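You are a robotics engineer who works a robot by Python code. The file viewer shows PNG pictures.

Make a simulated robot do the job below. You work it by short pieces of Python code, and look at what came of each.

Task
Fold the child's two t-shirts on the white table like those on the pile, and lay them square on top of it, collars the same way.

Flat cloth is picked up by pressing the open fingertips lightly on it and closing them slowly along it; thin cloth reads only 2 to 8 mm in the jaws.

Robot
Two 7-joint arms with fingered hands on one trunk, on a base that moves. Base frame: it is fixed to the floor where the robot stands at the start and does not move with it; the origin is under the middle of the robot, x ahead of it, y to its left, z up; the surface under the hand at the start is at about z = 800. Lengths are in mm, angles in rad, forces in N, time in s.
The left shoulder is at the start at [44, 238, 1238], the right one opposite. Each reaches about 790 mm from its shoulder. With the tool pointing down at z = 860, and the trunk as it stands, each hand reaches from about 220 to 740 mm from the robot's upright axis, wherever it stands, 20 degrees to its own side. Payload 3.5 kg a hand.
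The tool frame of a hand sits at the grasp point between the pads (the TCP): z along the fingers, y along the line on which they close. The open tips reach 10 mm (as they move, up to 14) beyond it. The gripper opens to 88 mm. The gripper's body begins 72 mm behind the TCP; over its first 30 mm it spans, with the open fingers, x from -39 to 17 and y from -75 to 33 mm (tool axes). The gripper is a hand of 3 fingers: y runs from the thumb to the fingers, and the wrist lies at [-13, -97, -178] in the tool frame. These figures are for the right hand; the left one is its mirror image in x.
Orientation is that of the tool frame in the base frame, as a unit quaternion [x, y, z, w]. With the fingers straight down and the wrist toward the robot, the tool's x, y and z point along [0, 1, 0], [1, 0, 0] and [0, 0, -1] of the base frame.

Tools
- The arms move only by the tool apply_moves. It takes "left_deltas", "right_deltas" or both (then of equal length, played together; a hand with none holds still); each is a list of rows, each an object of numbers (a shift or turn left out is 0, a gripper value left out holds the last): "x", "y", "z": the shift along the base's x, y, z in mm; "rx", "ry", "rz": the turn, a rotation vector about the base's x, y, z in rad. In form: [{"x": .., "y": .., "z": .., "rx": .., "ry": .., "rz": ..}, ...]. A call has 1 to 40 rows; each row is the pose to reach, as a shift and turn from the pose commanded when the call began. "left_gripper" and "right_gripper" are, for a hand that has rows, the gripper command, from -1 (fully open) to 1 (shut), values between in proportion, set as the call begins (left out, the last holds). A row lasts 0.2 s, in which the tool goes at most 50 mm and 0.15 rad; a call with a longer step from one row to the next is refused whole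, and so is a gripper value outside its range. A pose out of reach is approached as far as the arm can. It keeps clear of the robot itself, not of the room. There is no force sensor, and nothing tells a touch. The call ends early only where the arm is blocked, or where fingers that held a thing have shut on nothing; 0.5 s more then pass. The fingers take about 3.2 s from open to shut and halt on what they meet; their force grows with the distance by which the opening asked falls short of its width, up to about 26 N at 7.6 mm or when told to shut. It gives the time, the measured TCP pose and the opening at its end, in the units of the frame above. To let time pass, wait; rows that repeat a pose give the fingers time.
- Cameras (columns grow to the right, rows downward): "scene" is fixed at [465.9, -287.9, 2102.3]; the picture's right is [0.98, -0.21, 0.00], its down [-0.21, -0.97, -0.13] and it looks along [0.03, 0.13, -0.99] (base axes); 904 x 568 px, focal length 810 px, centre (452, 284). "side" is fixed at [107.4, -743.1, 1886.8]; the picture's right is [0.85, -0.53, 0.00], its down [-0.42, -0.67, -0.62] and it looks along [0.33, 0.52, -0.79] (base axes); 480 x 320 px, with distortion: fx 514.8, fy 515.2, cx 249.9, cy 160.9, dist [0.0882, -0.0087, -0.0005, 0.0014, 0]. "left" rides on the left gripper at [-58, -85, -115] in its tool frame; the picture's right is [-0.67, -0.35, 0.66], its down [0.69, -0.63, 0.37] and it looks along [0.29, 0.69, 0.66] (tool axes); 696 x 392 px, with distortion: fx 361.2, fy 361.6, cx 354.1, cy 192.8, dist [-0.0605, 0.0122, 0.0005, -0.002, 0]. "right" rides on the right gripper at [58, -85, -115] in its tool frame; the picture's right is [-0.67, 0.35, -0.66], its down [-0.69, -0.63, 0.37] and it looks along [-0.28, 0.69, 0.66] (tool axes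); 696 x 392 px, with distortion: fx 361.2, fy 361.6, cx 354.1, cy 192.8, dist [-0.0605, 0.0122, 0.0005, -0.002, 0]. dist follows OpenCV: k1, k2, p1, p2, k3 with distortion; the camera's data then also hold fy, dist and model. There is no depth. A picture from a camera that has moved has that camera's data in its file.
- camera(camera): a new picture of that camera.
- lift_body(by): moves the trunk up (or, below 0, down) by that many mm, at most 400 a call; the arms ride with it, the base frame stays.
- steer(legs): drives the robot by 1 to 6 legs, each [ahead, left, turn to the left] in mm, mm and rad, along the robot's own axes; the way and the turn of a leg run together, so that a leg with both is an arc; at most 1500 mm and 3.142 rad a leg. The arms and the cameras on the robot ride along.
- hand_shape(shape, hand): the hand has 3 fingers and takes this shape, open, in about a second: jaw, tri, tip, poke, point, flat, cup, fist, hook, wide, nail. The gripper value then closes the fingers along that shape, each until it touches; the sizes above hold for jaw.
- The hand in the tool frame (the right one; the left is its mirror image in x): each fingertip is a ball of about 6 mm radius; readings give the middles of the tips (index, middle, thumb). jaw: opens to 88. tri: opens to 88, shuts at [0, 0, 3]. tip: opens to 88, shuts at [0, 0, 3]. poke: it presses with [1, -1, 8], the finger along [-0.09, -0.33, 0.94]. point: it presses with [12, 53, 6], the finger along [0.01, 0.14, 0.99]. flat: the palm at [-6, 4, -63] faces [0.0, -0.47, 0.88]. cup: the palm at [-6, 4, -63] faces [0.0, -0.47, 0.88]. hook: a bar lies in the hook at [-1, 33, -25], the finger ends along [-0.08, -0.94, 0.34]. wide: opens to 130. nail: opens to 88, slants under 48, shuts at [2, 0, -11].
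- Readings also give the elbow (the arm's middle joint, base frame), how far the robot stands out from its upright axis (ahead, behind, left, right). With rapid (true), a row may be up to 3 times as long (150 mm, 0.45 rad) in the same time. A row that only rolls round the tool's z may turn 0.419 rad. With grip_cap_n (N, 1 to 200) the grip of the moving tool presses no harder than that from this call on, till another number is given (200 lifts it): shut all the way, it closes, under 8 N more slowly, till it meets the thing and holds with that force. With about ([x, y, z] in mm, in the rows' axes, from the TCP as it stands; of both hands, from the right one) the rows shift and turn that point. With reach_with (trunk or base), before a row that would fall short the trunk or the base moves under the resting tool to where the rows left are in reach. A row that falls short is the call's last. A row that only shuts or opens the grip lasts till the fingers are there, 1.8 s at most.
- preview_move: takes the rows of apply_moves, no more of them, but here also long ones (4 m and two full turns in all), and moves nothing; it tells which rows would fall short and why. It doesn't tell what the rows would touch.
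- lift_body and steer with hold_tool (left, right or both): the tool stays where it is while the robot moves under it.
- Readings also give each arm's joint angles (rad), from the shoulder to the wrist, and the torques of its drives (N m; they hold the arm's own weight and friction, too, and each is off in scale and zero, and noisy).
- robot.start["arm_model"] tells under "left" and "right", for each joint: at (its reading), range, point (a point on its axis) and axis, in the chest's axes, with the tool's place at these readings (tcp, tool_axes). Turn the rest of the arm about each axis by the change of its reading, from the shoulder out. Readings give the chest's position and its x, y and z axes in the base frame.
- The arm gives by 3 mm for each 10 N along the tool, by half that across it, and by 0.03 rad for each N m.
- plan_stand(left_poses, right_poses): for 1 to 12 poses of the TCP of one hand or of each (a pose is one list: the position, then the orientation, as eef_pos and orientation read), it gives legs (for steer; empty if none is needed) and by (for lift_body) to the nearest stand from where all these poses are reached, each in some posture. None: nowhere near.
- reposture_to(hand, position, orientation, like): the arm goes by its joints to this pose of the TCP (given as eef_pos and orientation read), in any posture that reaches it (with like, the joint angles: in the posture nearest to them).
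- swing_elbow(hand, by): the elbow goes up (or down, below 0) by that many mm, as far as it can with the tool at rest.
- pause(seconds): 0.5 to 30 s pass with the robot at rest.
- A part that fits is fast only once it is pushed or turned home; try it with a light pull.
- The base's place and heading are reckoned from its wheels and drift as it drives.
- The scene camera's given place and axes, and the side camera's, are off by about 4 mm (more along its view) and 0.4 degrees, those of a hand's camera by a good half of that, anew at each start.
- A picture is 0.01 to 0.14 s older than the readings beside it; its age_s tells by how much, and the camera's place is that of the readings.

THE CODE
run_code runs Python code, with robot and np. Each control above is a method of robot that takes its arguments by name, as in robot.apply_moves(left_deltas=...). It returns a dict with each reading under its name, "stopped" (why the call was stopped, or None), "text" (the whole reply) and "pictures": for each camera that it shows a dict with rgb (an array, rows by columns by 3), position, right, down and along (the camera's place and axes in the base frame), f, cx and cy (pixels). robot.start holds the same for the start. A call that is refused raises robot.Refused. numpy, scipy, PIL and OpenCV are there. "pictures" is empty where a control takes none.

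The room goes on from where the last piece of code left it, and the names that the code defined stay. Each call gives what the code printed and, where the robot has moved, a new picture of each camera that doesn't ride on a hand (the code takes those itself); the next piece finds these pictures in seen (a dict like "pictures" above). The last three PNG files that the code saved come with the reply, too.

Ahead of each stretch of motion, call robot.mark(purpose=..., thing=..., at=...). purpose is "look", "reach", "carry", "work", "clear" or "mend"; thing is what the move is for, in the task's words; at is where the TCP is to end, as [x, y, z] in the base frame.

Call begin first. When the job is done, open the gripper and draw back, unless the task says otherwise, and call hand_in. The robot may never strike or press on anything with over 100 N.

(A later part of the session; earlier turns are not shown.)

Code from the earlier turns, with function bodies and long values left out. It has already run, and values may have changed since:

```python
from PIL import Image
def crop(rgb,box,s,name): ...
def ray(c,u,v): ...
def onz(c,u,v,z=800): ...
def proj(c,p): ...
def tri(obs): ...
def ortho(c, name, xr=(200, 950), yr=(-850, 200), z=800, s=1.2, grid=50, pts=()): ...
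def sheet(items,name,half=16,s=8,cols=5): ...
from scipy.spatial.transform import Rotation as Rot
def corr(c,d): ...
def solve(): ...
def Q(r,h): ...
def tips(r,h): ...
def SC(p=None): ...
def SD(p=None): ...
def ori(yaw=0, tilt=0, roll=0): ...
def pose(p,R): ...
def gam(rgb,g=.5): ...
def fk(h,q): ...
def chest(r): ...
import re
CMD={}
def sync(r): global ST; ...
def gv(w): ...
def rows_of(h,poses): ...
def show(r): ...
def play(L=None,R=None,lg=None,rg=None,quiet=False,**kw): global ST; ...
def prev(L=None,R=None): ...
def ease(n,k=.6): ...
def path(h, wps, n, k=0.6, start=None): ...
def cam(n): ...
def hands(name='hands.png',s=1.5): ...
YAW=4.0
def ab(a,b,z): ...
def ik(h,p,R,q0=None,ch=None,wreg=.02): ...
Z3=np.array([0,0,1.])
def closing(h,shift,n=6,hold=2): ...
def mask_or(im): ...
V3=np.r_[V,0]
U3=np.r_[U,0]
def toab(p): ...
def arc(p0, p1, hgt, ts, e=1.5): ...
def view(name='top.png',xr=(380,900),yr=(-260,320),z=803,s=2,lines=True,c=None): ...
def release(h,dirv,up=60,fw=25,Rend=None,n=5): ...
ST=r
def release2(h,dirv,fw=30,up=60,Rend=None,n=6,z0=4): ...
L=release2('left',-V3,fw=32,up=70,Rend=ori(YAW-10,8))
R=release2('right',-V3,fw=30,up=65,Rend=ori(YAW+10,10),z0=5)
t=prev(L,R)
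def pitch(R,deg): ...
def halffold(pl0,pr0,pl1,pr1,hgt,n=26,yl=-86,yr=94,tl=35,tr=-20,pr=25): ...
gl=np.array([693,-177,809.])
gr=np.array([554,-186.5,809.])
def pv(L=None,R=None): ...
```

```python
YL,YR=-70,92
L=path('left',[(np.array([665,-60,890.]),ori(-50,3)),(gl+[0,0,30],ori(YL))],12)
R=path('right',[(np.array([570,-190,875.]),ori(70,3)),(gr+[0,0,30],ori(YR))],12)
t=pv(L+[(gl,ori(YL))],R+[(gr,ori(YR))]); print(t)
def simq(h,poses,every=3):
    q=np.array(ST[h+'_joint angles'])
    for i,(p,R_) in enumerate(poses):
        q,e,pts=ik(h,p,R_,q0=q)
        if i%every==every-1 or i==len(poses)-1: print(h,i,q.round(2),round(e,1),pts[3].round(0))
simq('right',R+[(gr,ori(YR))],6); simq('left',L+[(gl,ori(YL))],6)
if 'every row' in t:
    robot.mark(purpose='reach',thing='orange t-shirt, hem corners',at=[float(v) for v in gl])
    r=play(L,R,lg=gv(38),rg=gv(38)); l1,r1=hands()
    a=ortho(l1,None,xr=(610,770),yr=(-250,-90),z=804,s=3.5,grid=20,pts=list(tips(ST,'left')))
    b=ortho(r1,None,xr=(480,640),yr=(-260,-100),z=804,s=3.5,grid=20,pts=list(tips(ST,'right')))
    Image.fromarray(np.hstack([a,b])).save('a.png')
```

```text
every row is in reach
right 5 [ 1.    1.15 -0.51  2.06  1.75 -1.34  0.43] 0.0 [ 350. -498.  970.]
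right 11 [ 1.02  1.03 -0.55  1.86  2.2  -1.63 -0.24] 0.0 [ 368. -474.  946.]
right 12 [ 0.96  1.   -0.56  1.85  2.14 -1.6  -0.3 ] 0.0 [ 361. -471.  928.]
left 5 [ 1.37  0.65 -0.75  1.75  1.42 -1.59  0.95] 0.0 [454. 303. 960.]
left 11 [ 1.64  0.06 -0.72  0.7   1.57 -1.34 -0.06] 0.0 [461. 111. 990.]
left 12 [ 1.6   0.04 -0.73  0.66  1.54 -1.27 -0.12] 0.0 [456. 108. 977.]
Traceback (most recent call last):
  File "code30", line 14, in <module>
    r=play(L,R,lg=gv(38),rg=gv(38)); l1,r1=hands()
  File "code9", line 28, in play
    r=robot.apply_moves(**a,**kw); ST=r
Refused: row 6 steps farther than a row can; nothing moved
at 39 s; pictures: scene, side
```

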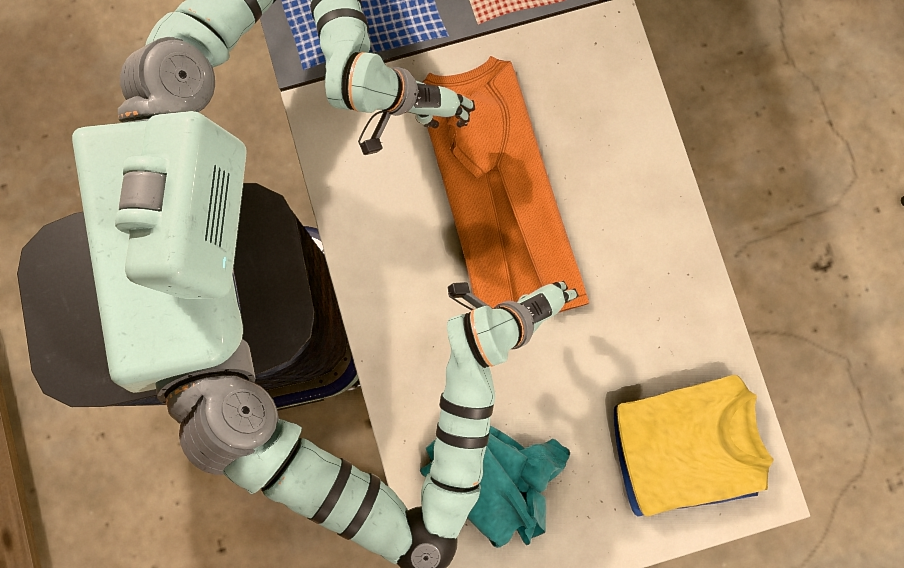

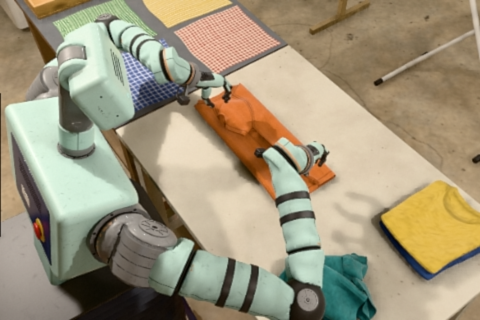

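```python
def steps(h,P_):
    W=[CMD[h]]+list(P_)
    return max(np.linalg.norm(np.array(W[i+1][0])-W[i][0]) for i in range(len(P_))),max((W[i+1][1]*W[i][1].inv()).magnitude() for i in range(len(P_)))
def both(wl=None,wr=None,vmax=45,wmax=.14,nmin=3,k=.6):
    for n in range(nmin,41):
        L=path('left',wl,n,k) if wl else None; R=path('right',wr,n,k) if wr else None
        if all(P_ is None or (steps(h,P_)[0]<=vmax and steps(h,P_)[1]<=wmax) for h,P_ in(('left',L),('right',R))): return L,R
    raise Exception('too long')
L,R=both([(np.array([665,-60,890.]),ori(-50,3)),(gl+[0,0,30],ori(YL))],[(np.array([570,-190,875.]),ori(70,3)),(gr+[0,0,30],ori(YR))])
t=pv(L+[(gl,ori(YL))],R+[(gr,ori(YR))]); print(len(L),t)
if 'every row' in t:
    robot.mark(purpose='reach',thing='orange t-shirt, hem corners',at=[float(v) for v in gl])
    r=play(L,R,lg=gv(38),rg=gv(38)); l1,r1=hands()
    a=ortho(l1,None,xr=(610,770),yr=(-250,-90),z=804,s=3.5,grid=20,pts=list(tips(ST,'left')))
    b=ortho(r1,None,xr=(480,640),yr=(-260,-100),z=804,s=3.5,grid=20,pts=list(tips(ST,'right')))
    Image.fromarray(np.hstack([a,b])).save('a.png')
```

```text
14 every row is in reach
t 42.1 stopped None
  left [694.9, -178.1, 838.8] err [ 1.9 -1.1 -0.2] rot 0.004 w 36.1 elbow [461.0, 115.0, 991.0] tipz [834.4 836.  837.3]
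  right [554.0, -186.8, 838.6] err [ 0.  -0.3 -0.4] rot 0.005 w 37.7 elbow [367.0, -480.0, 959.0] tipz [835.6 835.7 836.5]
at 42 s; pictures: scene, side, hands.png, a.png
```

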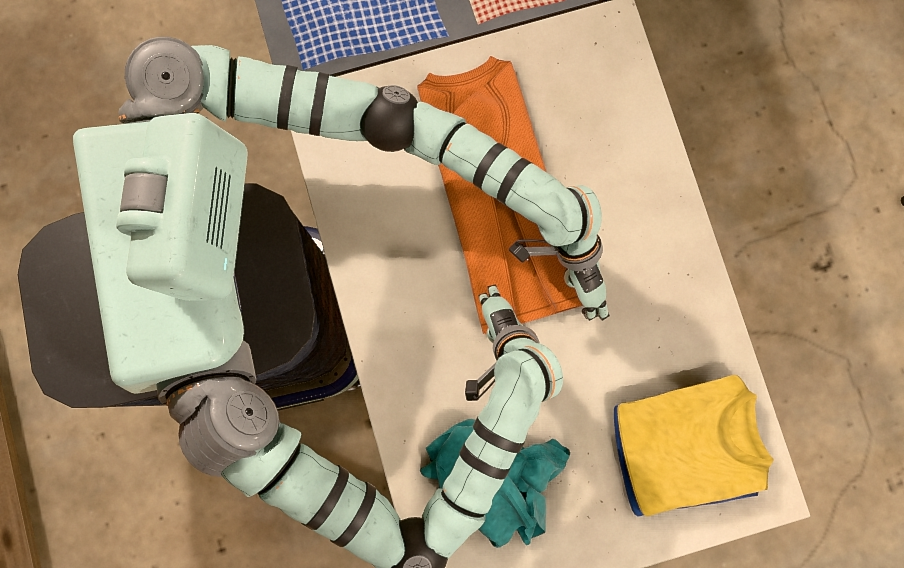

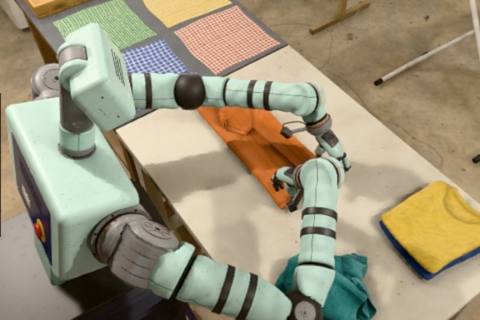

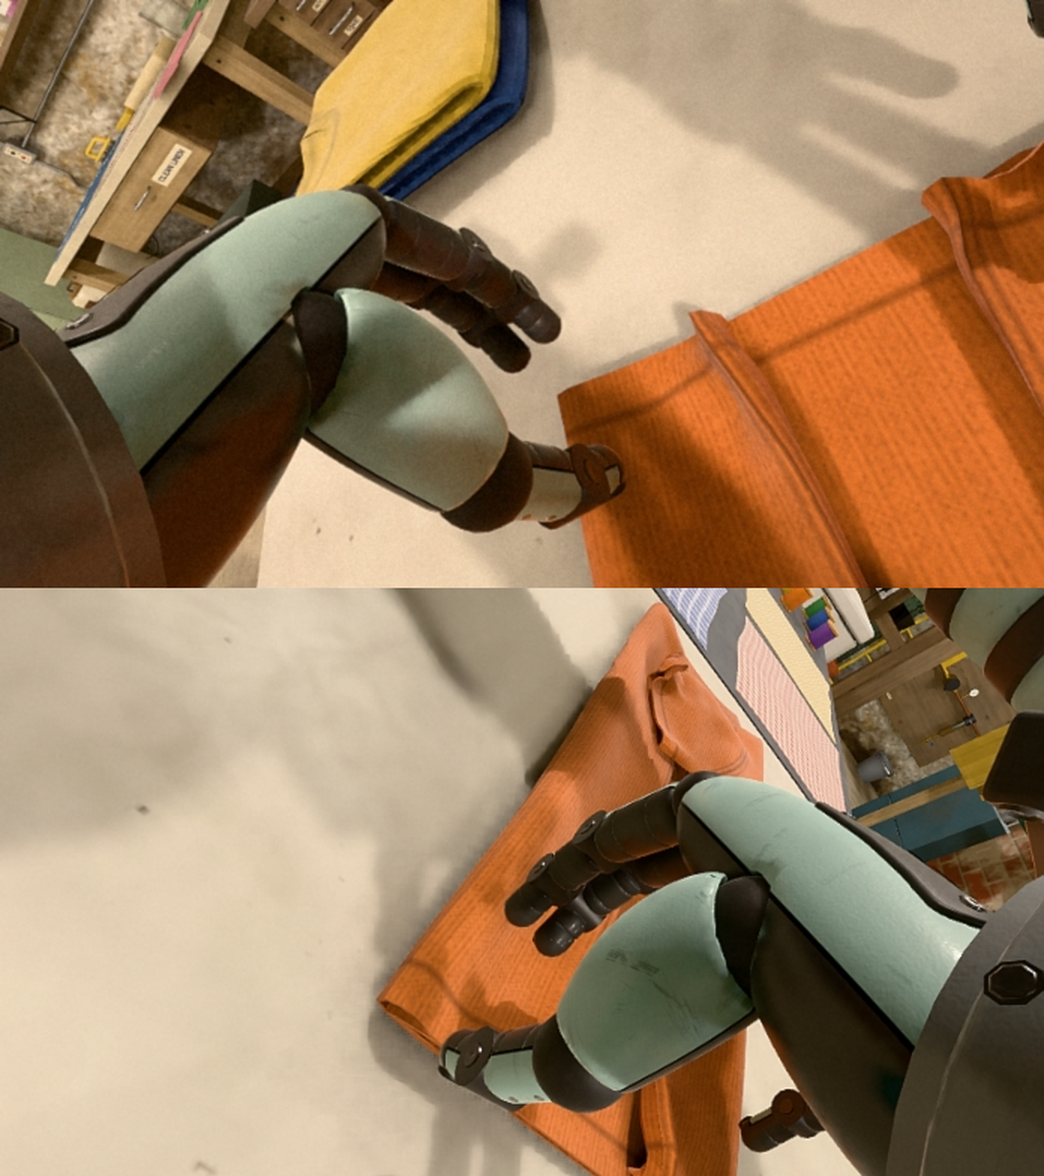

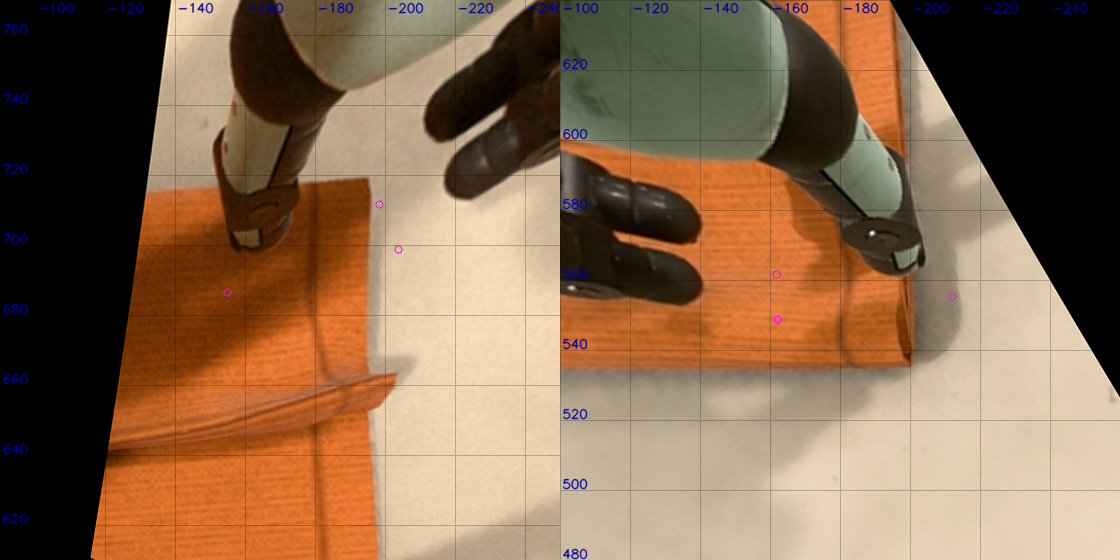

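```python
gl=np.array([691,-180,808.]); gr=np.array([553,-187,808.])
r=play(path('left',[(gl,ori(YL))],4),path('right',[(gr,ori(YR))],4))
ty=lambda h: CMD[h][1].apply([0,1,0])
r=play(closing('left',-15*ty('left')+.5*Z3,n=4,hold=4),closing('right',21*ty('right')+.5*Z3,n=5,hold=3),lg=1,rg=1)
for h in('left','right'): print(r[h+'_fingertips'])
l2,r2=hands(); c=view()
```

```text
t 43.4 stopped None
  left [691.5, -181.0, 811.2] err [ 0.5 -1.   3.2] rot 0.003 w 36.7 elbow [455.0, 108.0, 980.0] tipz [806.7 808.5 809.2]
  right [552.9, -186.6, 811.6] err [-0.1  0.4  3.6] rot 0.006 w 37.7 elbow [361.0, -478.0, 942.0] tipz [808.6 807.8 809.3]
t 45.5 stopped None
  left [686.3, -167.1, 812.2] err [ 0.4 -1.2  3.7] rot 0.001 w 0.0 elbow [459.0, 131.0, 967.0] tipz [809.2 808.3 808.7]
  right [552.3, -165.4, 812.0] err [0.  0.6 3.5] rot 0.004 w 0.0 elbow [372.0, -467.0, 940.0] tipz [808.8 809.3 808. ]
[[-5.0, 1.5, 3.0], [11.8, 2.2, 3.9], [2.6, -10.3, 3.5]]
[[6.5, 2.0, 3.2], [-8.8, 2.8, 2.7], [-1.8, -11.5, 4.0]]
at 46 s; pictures: scene, side, hands.png, top.png
```

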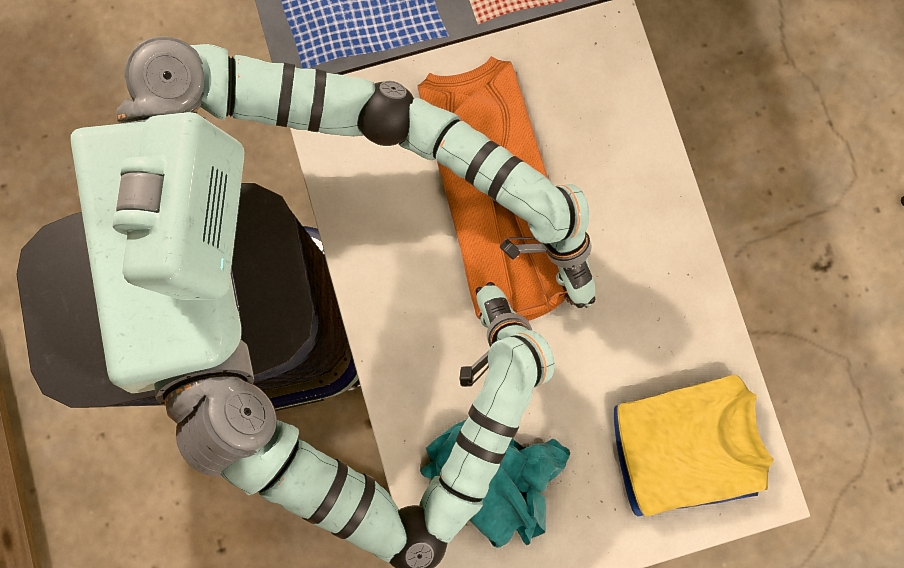

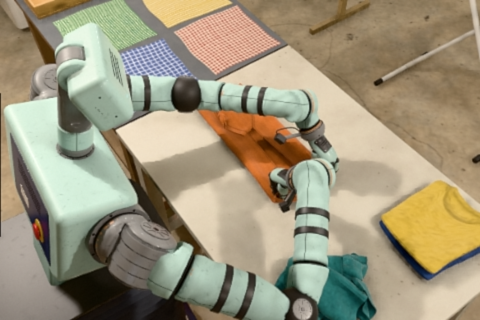

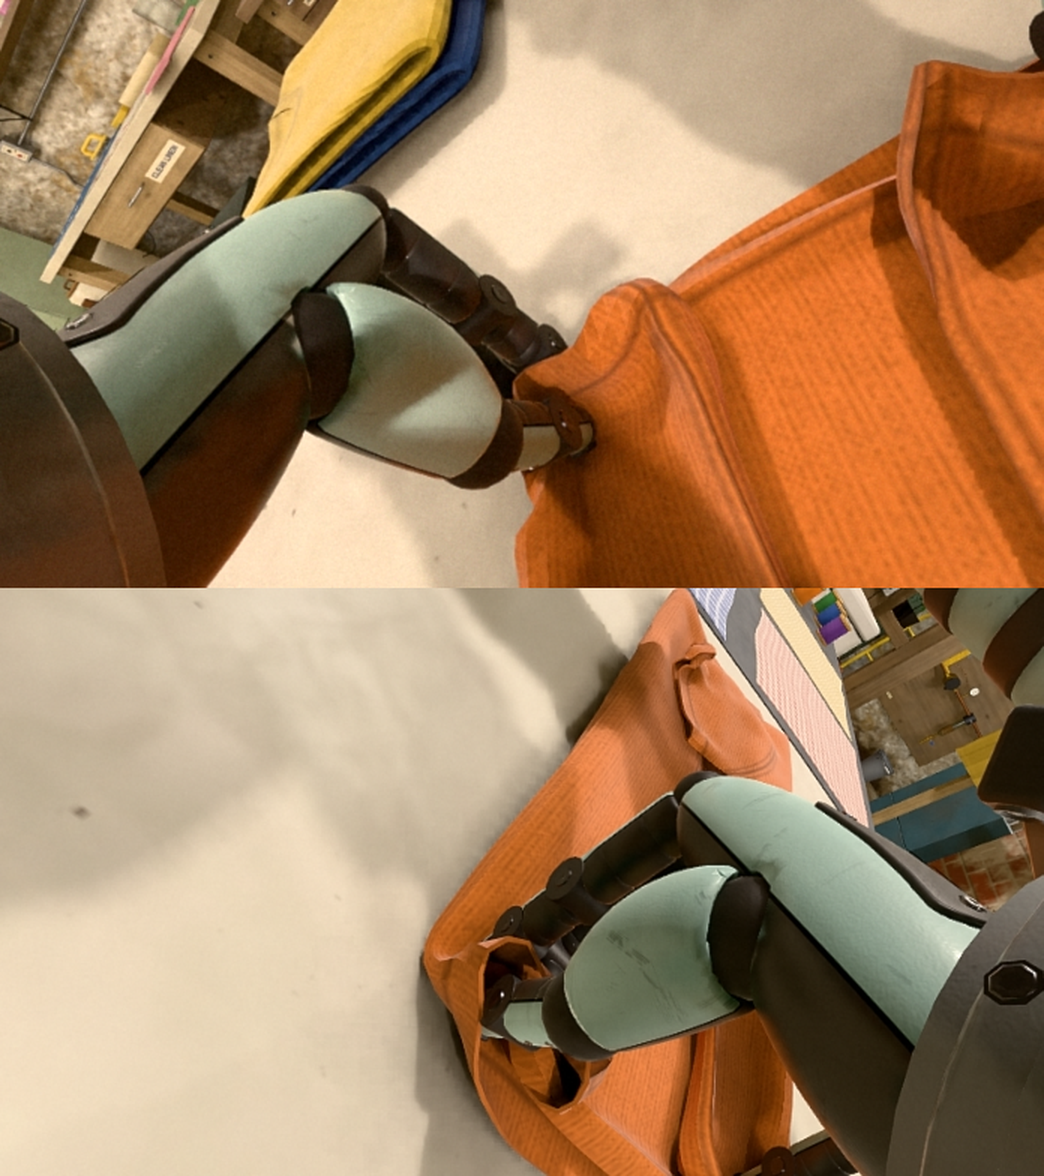

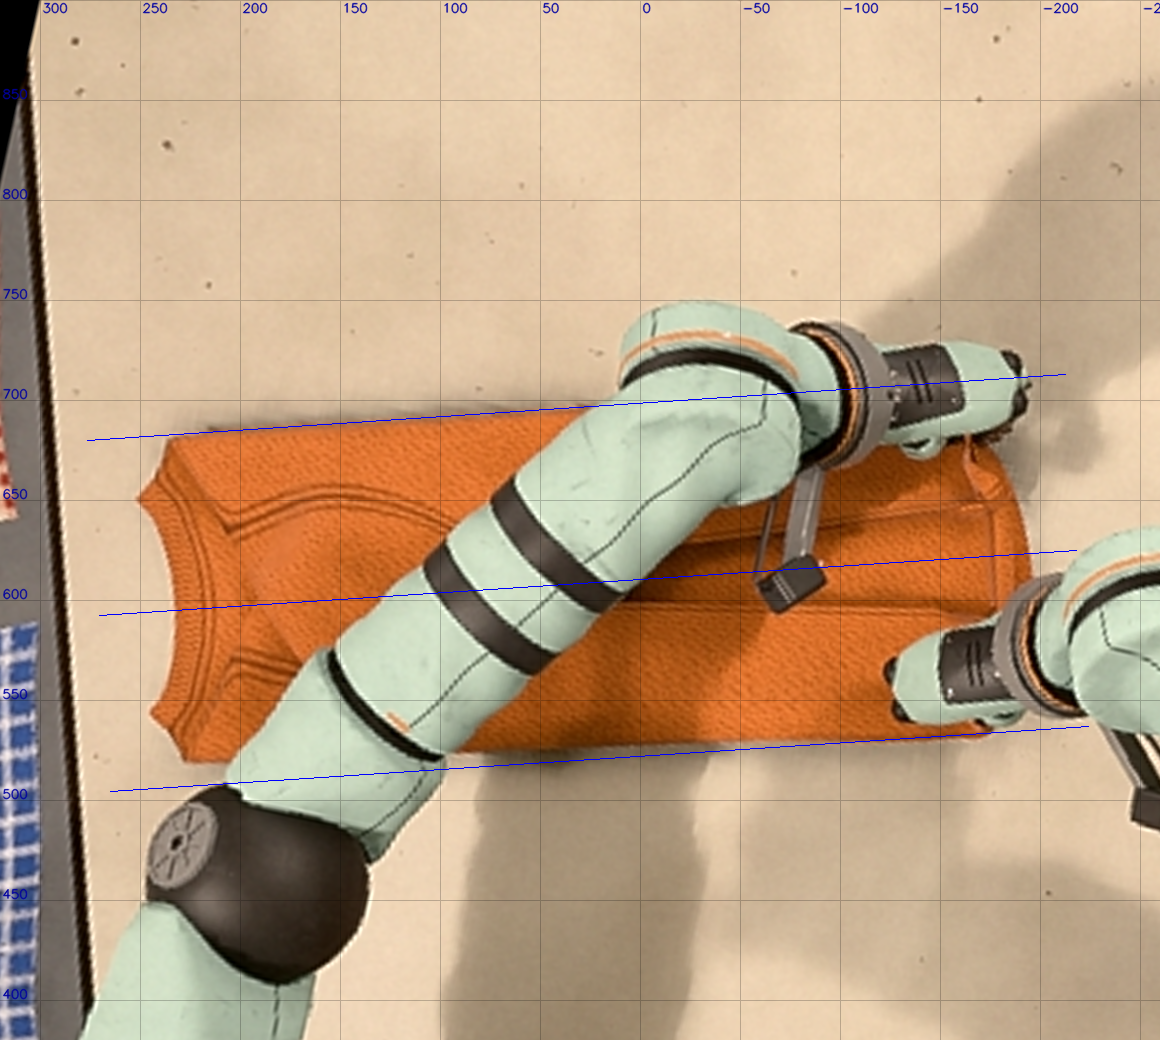

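```python
pl0,pr0=CMD['left'][0].copy(),CMD['right'][0].copy(); print(toab(pl0),toab(pr0))
pl1=ab(398,toab(pl0)[1]+2,832); pr1=ab(402,toab(pr0)[1]+0,830)
ts=ease(26,.5)
Lf=[(p,ori(YL-18*t,30*t)) for p,t in zip(arc(pl0,pl1,172,ts,1.4),ts)]
Rf=[(p,ori(YR,-16*t)) for p,t in zip(arc(pr0,pr1,172,ts,1.4),ts)]
t=pv(Lf,Rf); print(t,steps('left',Lf)); simq('left',Lf,6); simq('right',Rf,6)
if 'every row' in t:
    robot.mark(purpose='work',thing='orange t-shirt: fold the hem up to the collar',at=[float(v) for v in pl1])
    r=play(Lf[:14],Rf[:14]); l2,r2=hands()
```

```text
[28.34671754 64.47986478] [ 37.11973799 -68.83441481]
every row is in reach (np.float64(29.33537232581859), 0.03014279247488723)
left 5 [ 1.53  0.31 -0.68  1.11  1.7  -1.46  0.04] 0.0 [472. 192. 977.]
left 11 [ 1.47  0.61 -0.49  1.34  2.03 -1.63 -0.01] 0.0 [466. 284. 991.]
left 17 [ 1.16  0.79 -0.25  1.37  2.33 -1.74 -0.33] 0.0 [416. 363. 940.]
left 23 [ 1.    0.77 -0.15  1.16  2.49 -1.89 -0.64] 0.0 [388. 375. 903.]
left 25 [ 0.98  0.75 -0.14  1.08  2.52 -1.93 -0.71] 0.0 [386. 371. 896.]
right 5 [ 1.31  0.96 -0.73  1.88  2.2  -1.62 -0.  ] 0.0 [ 416. -437.  989.]
right 11 [ 1.72  0.72 -0.88  1.7   2.27 -1.72  0.29] 0.0 [ 471. -338. 1065.]
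right 17 [ 1.84  0.29 -1.03  1.35  2.08 -1.66  0.32] 0.0 [ 478. -206. 1061.]
right 23 [ 1.82  0.   -1.11  1.01  1.92 -1.55  0.19] 0.0 [ 451. -128. 1027.]
right 25 [ 1.8  -0.05 -1.13  0.93  1.89 -1.52  0.14] 0.0 [ 443. -115. 1017.]
t 49.7 stopped None
  left [674.1, 46.6, 985.5] err [1.2 0.6 0.1] rot 0.005 w 0.0 elbow [451.0, 324.0, 983.0] tipz [983.3 983.4 979.5]
  right [538.7, 43.7, 984.6] err [0.4 0.6 0.4] rot 0.002 w 0.0 elbow [480.0, -286.0, 1080.0] tipz [980.7 981.1 982.8]
at 50 s; pictures: scene, side, hands.png
```

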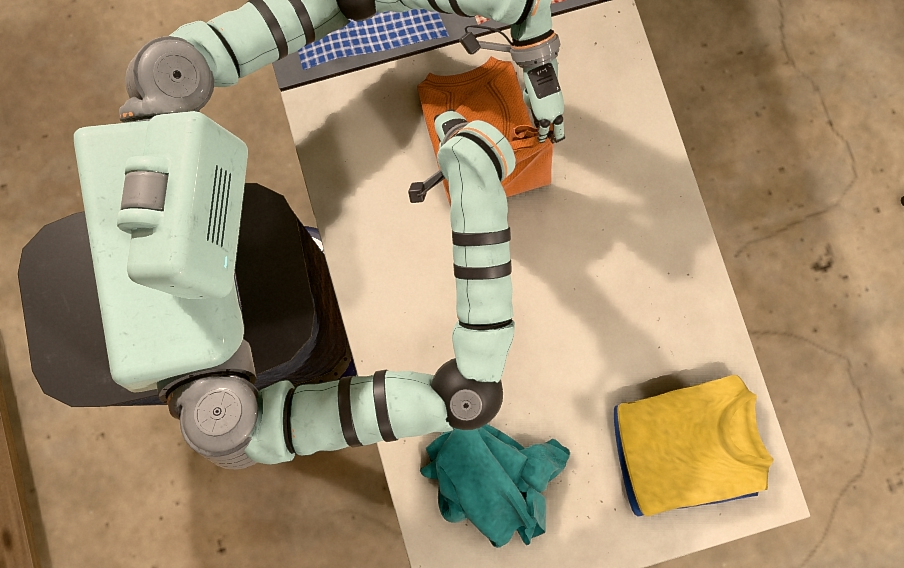

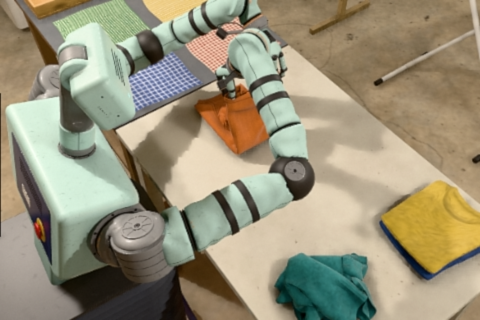

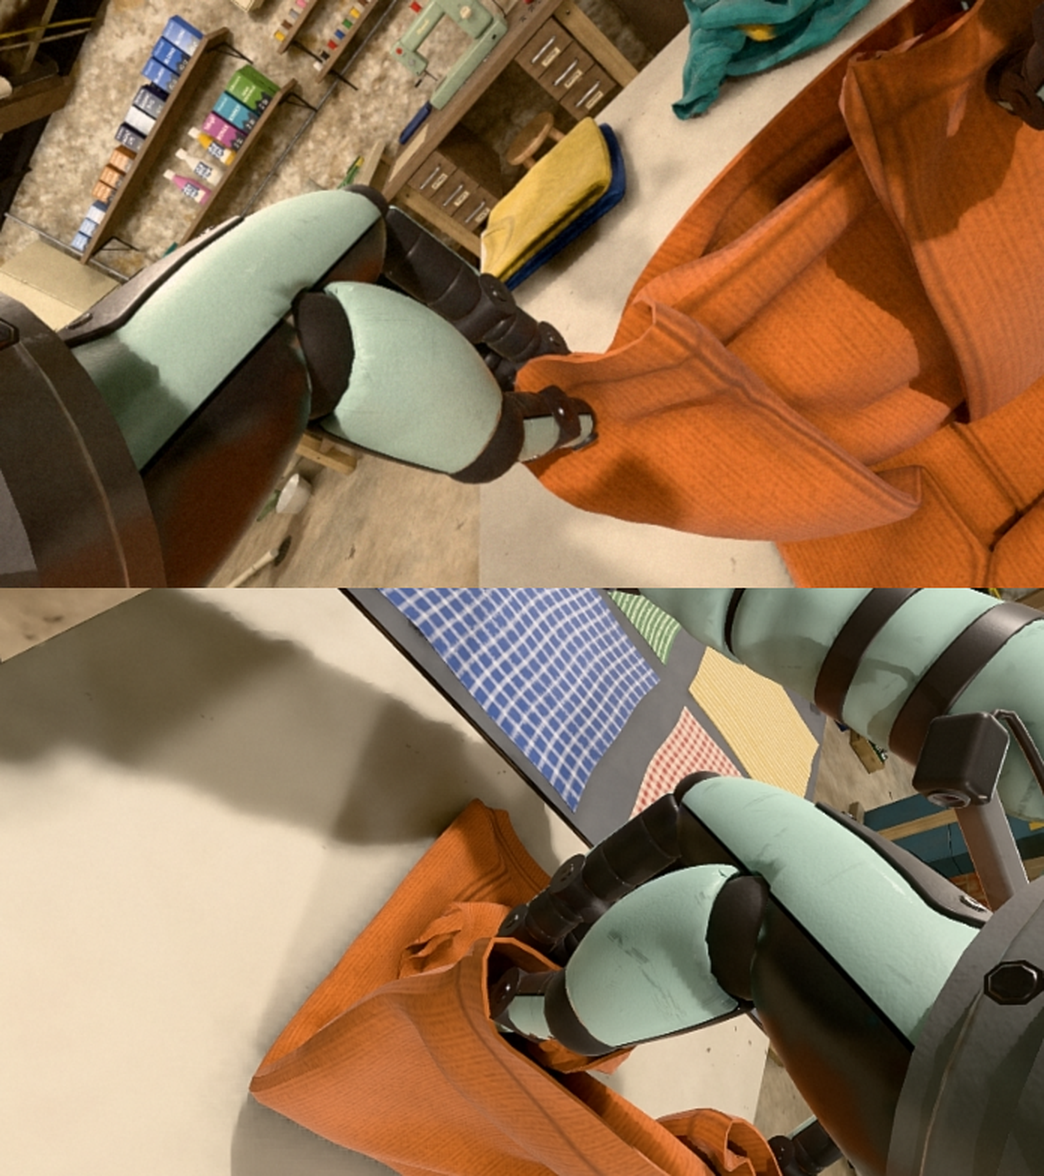

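```python
L=[(p+V3*3*min(1,(i+1)/5),R_) for i,(p,R_) in enumerate(Lf[14:])]; R=[(p-V3*3*min(1,(i+1)/5),R_) for i,(p,R_) in enumerate(Rf[14:])]
r=play(L,R); l2,r2=hands(); c=view(yr=(-100,340),xr=(420,800),s=2.6)
```

```text
t 56.4 stopped None
  left [667.2, 203.6, 831.8] err [ 0.9  0.3 -0.2] rot 0.004 w 0.0 elbow [386.0, 373.0, 899.0] tipz [830.7 830.6 824.3]
  right [525.7, 198.5, 830.1] err [0.7 0.6 0.1] rot 0.005 w 0.0 elbow [446.0, -120.0, 1017.0] tipz [825.9 826.3 829.5]
at 56 s; pictures: scene, side, hands.png, top.png
```

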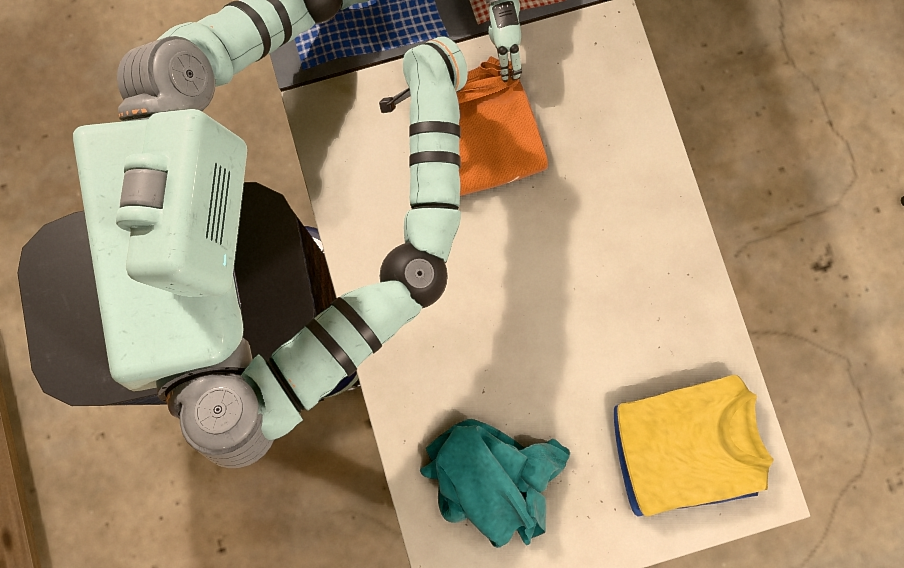

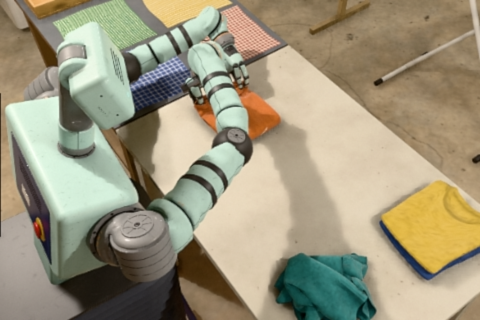

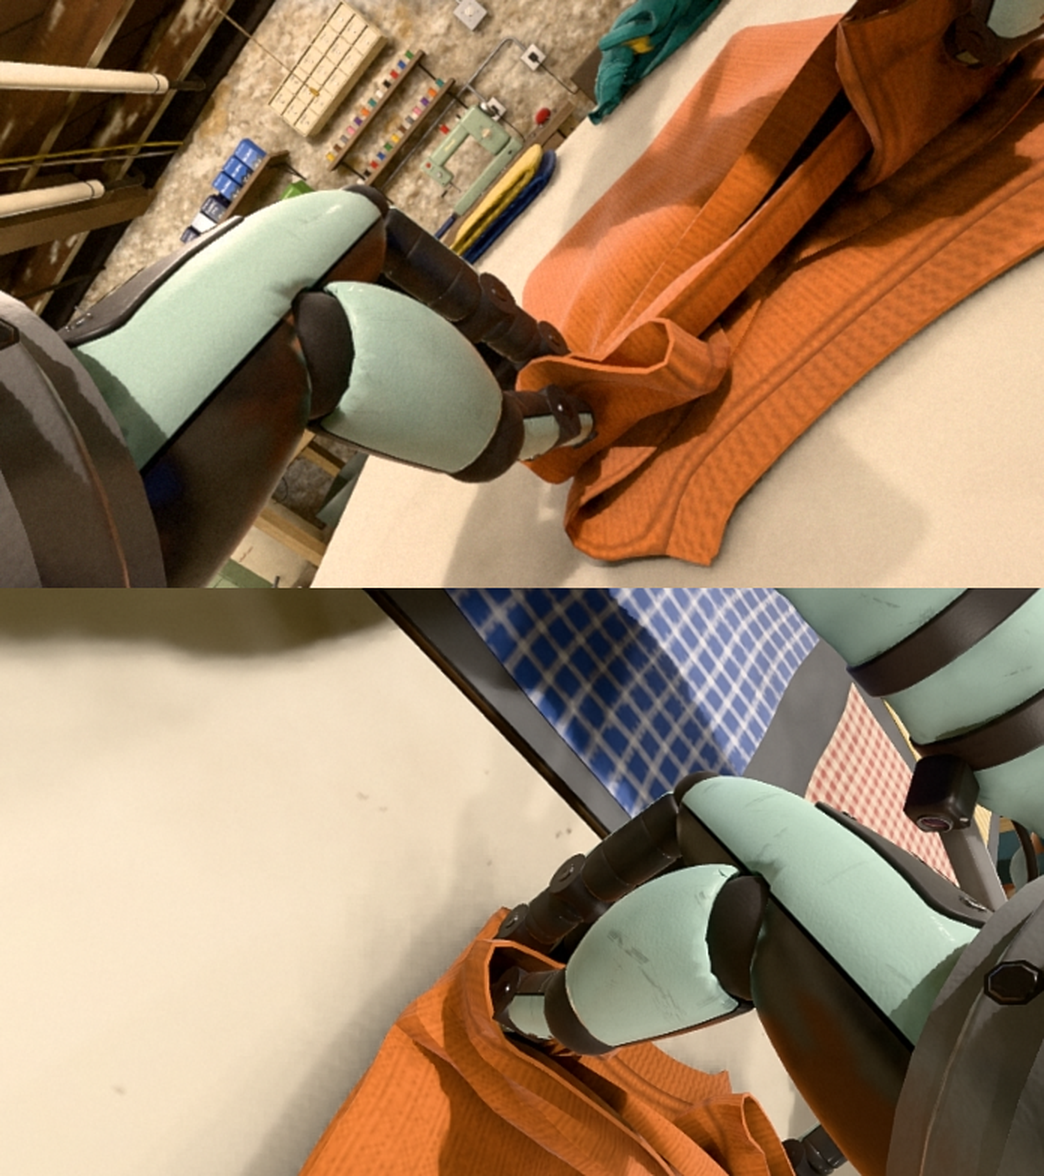

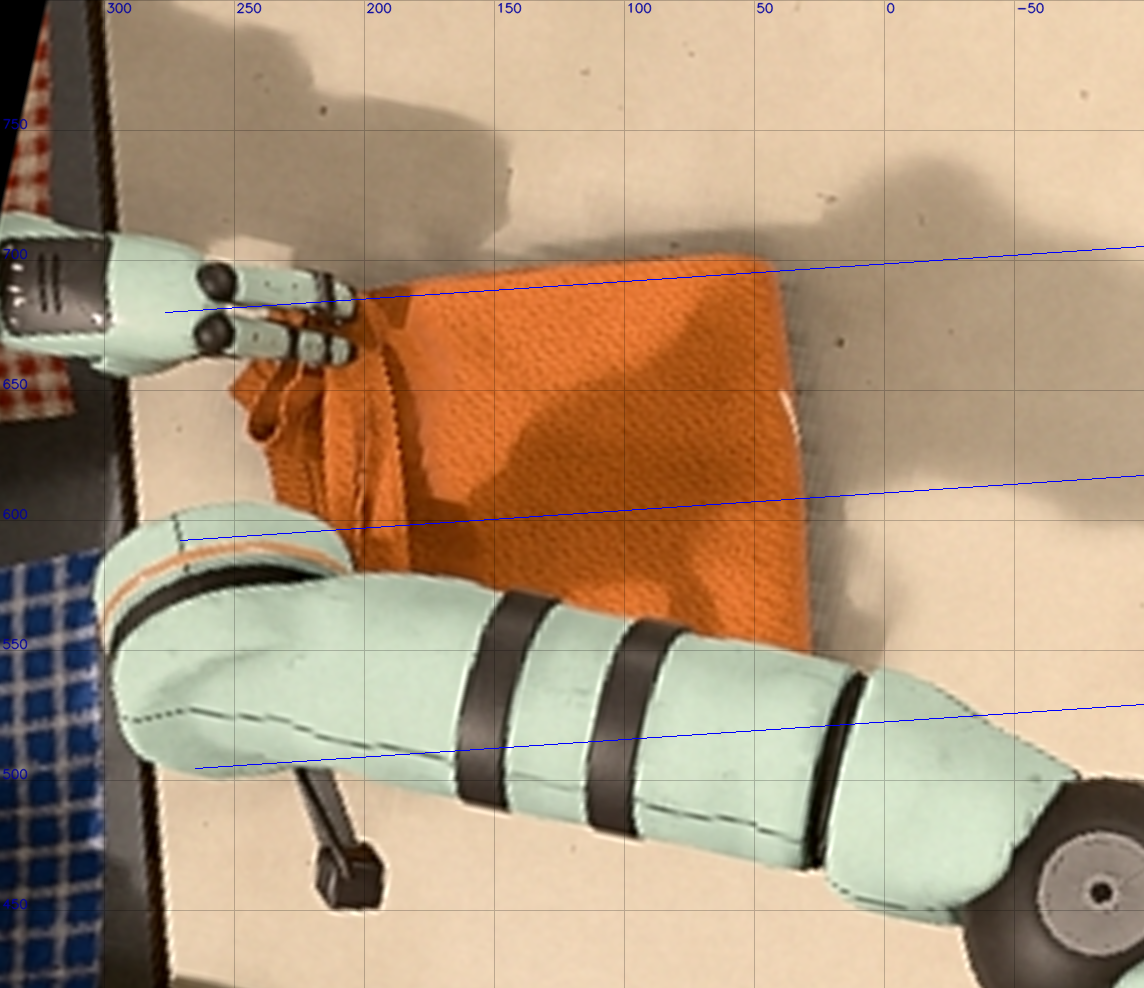

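```python
L=release2('left',U3,fw=36,up=70,Rend=ori(-86,15),z0=6); R=release2('right',U3,fw=26,up=70,Rend=ori(80,0),z0=4)
t=pv(L,R); print(t)
robot.mark(purpose='clear',thing='orange t-shirt, hem',at=[float(v) for v in L[-1][0]])
if 'every row' in t:
    r=play(L,R,lg=gv(28),rg=gv(28)); l2,r2=hands(); c=view(yr=(-100,340),xr=(420,800),s=2.6)
```

```text
every row is in reach
t 58.7 stopped None
  left [664.5, 239.6, 901.6] err [ 0.6  0.4 -0.4] rot 0.007 w 27.0 elbow [393.0, 403.0, 958.0] tipz [902.6 903.5 893.7]
  right [523.8, 223.9, 900.0] err [0.5 0.1 0. ] rot 0.005 w 29.4 elbow [464.0, -158.0, 1079.0] tipz [897.  896.7 898.4]
at 59 s; pictures: scene, side, hands.png, top.png
```

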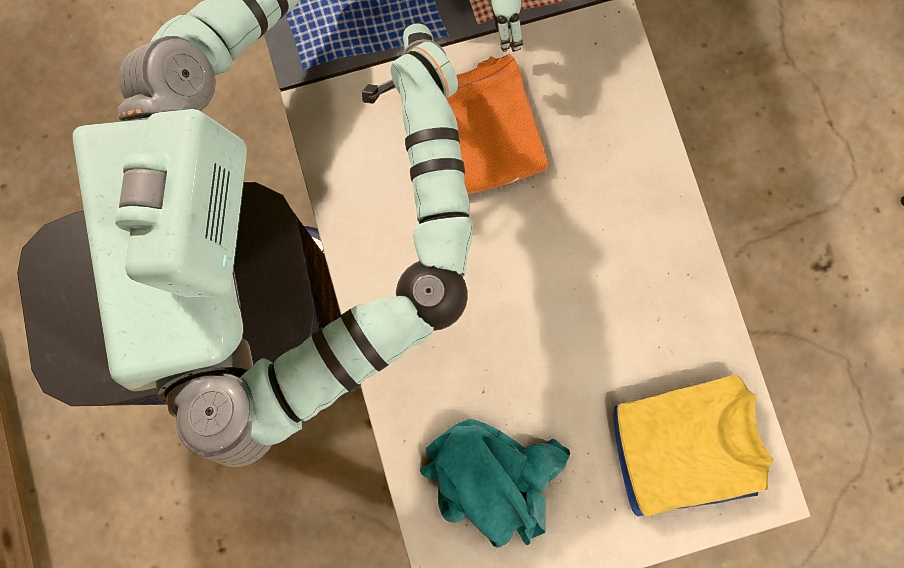

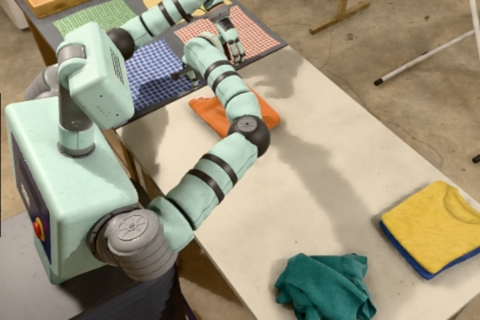

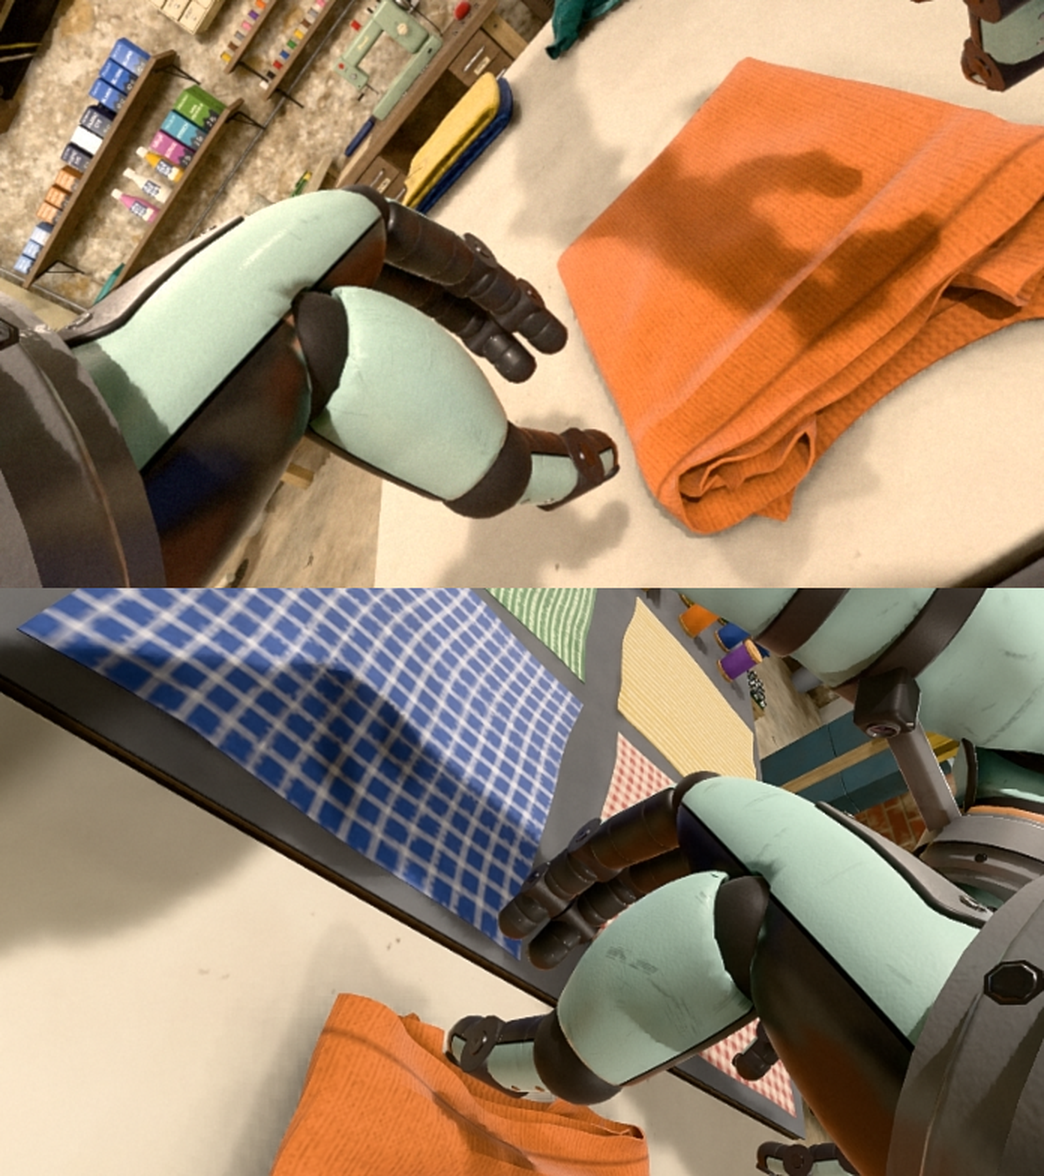

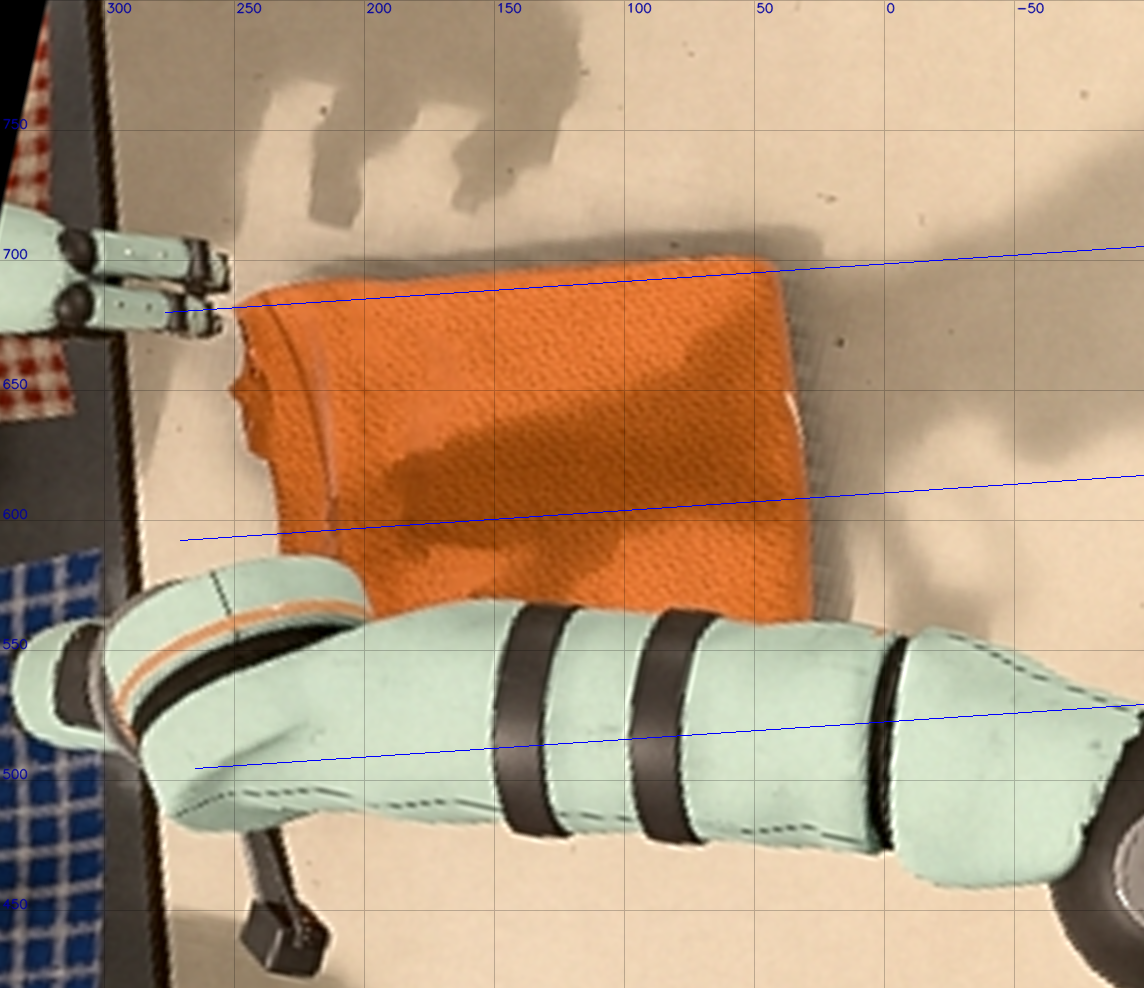

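```python
gl=np.array([677,52,809.]); gr=np.array([549,39,809.])
RL0=ori(-85,-3); RR0=ori(95,3)
PC=np.array([812,-439.])
def hold(mid,ang,pit_l,pit_r,half=64.5):
    # ang: turn of the packet from the pick-up (deg); pitch: tool leans toward the packet's front side
    Rz=Rot.from_euler('z',ang,degrees=True); e=Rz.apply([np.cos(np.radians(5)),np.sin(np.radians(5)),0])
    mid=np.array(mid,float)
    return (mid+half*e,ori(-85+ang,pit_l)),(mid-half*e,ori(95+ang,-pit_r))
seq=[hold((613,60,812),0,0,0),hold((610,110,940),0,0,0),hold((610,90,1085),5,10,10),hold((640,20,1095),45,30,35),hold((700,-29,1095),85,45,60)]
sh=np.array([26,-411,0.])
lay=[hold(np.array(m)-sh,85,a,b) for m,a,b in [((800,-439,1085),50,70),((905,-439,1050),60,85),((850,-439,970),50,70),((790,-439,910),40,55),((735,-439,868),30,45)]]
Ls=[(gl+[0,0,40],RL0),(gl,RL0)]+[a for a,b in seq+lay]; Rs=[(gr+[0,0,40],RR0),(gr,RR0)]+[b for a,b in seq+lay]
print(pv(Ls,Rs)); simq('left',Ls,1); simq('right',Rs,1)
```

```text
every row is in reach
left 0 [ 1.33  0.58 -0.56  1.27  1.98 -1.81 -0.18] 0.0 [454. 292. 946.]
left 1 [ 1.27  0.55 -0.56  1.24  1.9  -1.75 -0.26] 0.0 [446. 289. 925.]
left 2 [ 1.23  0.58 -0.52  1.26  1.94 -1.74 -0.3 ] 0.0 [440. 302. 920.]
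left 3 [ 1.42  0.79 -0.52  1.3   2.27 -1.95 -0.12] 0.0 [450. 339. 997.]
left 4 [ 1.67  0.83 -0.48  1.19  2.43 -1.97  0.05] 0.0 [ 459.  331. 1070.]
left 5 [ 1.36  0.76 -0.23  1.81  1.51 -1.58  0.72] 0.0 [446. 343. 984.]
left 6 [ 1.39  0.44 -0.45  1.94  0.6  -1.99  1.42] 0.0 [464. 247. 949.]
left 7 [ 1.44  0.52 -0.57  1.69  0.4  -1.57  1.38] 0.0 [468. 264. 968.]
left 8 [ 1.52  0.48 -0.77  1.17 -0.07 -1.    1.56] 0.0 [475. 242. 985.]
left 9 [ 1.33  0.51 -0.74  1.46  0.11 -1.24  1.51] 0.0 [455. 268. 934.]
left 10 [ 1.18  0.5  -0.71  1.68  0.27 -1.47  1.5 ] 0.0 [432. 281. 894.]
left 11 [ 1.06  0.47 -0.67  1.84  0.43 -1.7   1.5 ] 0.0 [410. 282. 863.]
right 0 [ 1.58  0.67 -1.16  1.68  2.01 -1.14 -0.11] 0.0 [ 471. -335. 1011.]
right 1 [ 1.5   0.64 -1.18  1.65  1.94 -1.09 -0.16] 0.0 [ 466. -333.  986.]
right 2 [ 1.56  0.58 -1.22  1.61  1.93 -1.12 -0.1 ] 0.0 [ 473. -312.  997.]
right 3 [ 1.85  0.51 -1.15  1.49  2.16 -1.28  0.04] 0.0 [ 484. -263. 1077.]
right 4 [ 2.19  0.49 -1.12  1.18  2.62 -1.78  0.08] 0.0 [ 459. -229. 1179.]
right 5 [ 2.21  0.53 -1.14  1.11  2.83 -2.45 -0.33] 3.9 [ 456. -238. 1188.]
right 6 [ 1.84  0.53 -0.59  1.35  2.3  -2.83 -0.93] 0.0 [ 482. -277. 1090.]
right 7 [ 1.81  0.46 -0.58  1.16  1.6  -2.29 -1.55] 0.0 [ 484. -260. 1076.]
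right 8 [ 1.85  0.39 -0.79  0.76  1.12 -1.48 -2.03] 0.0 [ 483. -233. 1076.]
right 9 [ 1.71  0.45 -0.79  1.    1.37 -1.8  -1.81] 0.0 [ 484. -261. 1038.]
right 10 [ 1.64  0.49 -0.84  1.14  1.69 -2.04 -1.6 ] 0.0 [ 481. -280. 1019.]
right 11 [ 1.58  0.55 -0.92  1.29  1.92 -2.13 -1.43] 0.0 [ 477. -301. 1006.]
at 59 s; pictures: scene, side
```

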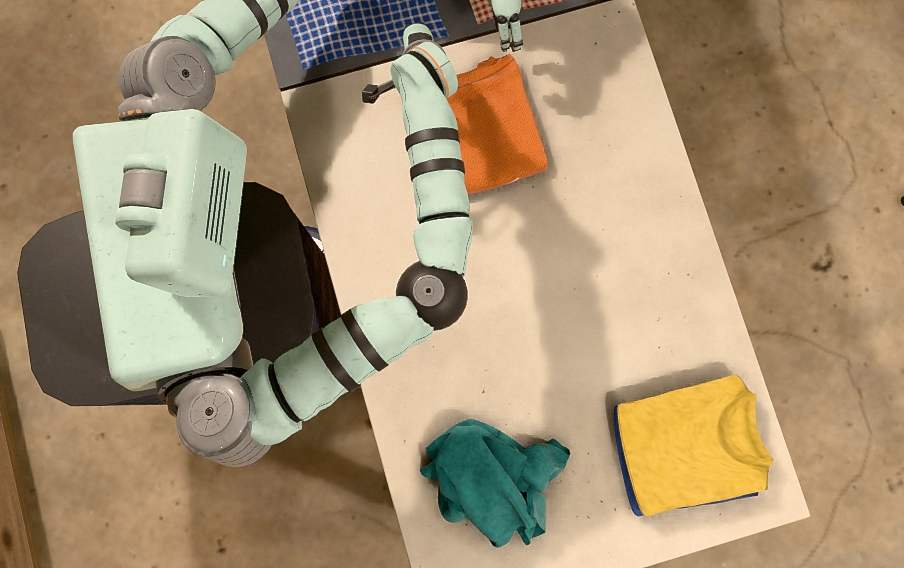

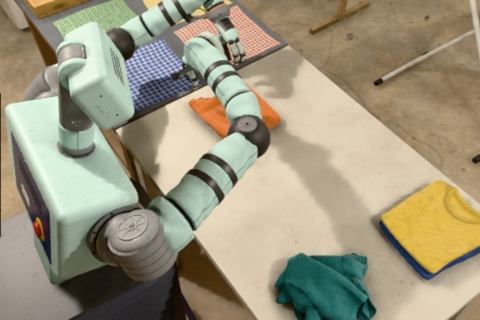

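```python
L,R=both([(gl+[0,30,75],ori(-85,0)),(gl+[0,0,45],RL0)],[(gr+[-3,30,75],ori(92,2)),(gr+[0,0,45],RR0)],vmax=38)
robot.mark(purpose='reach',thing='folded orange t-shirt, folded edge',at=[float(v) for v in gl])
r=play(L,R,lg=gv(40),rg=gv(40)); l1,r1=hands()
a=ortho(l1,None,xr=(600,760),yr=(-30,130),z=812,s=3.5,grid=20,pts=list(tips(ST,'left')))
b=ortho(r1,None,xr=(480,640),yr=(-40,120),z=812,s=3.5,grid=20,pts=list(tips(ST,'right')))
Image.fromarray(np.hstack([a,b])).save('a.png')
```

```text
t 61.2 stopped None
  left [677.5, 52.2, 853.3] err [ 0.5  0.2 -0.7] rot 0.002 w 37.7 elbow [452.0, 295.0, 951.0] tipz [847.2 849.5 851.5]
  right [549.6, 37.8, 853.6] err [ 0.6 -1.2 -0.4] rot 0.004 w 39.8 elbow [470.0, -337.0, 1021.0] tipz [851.4 851.5 850.6]
at 61 s; pictures: scene, side, hands.png, a.png
```

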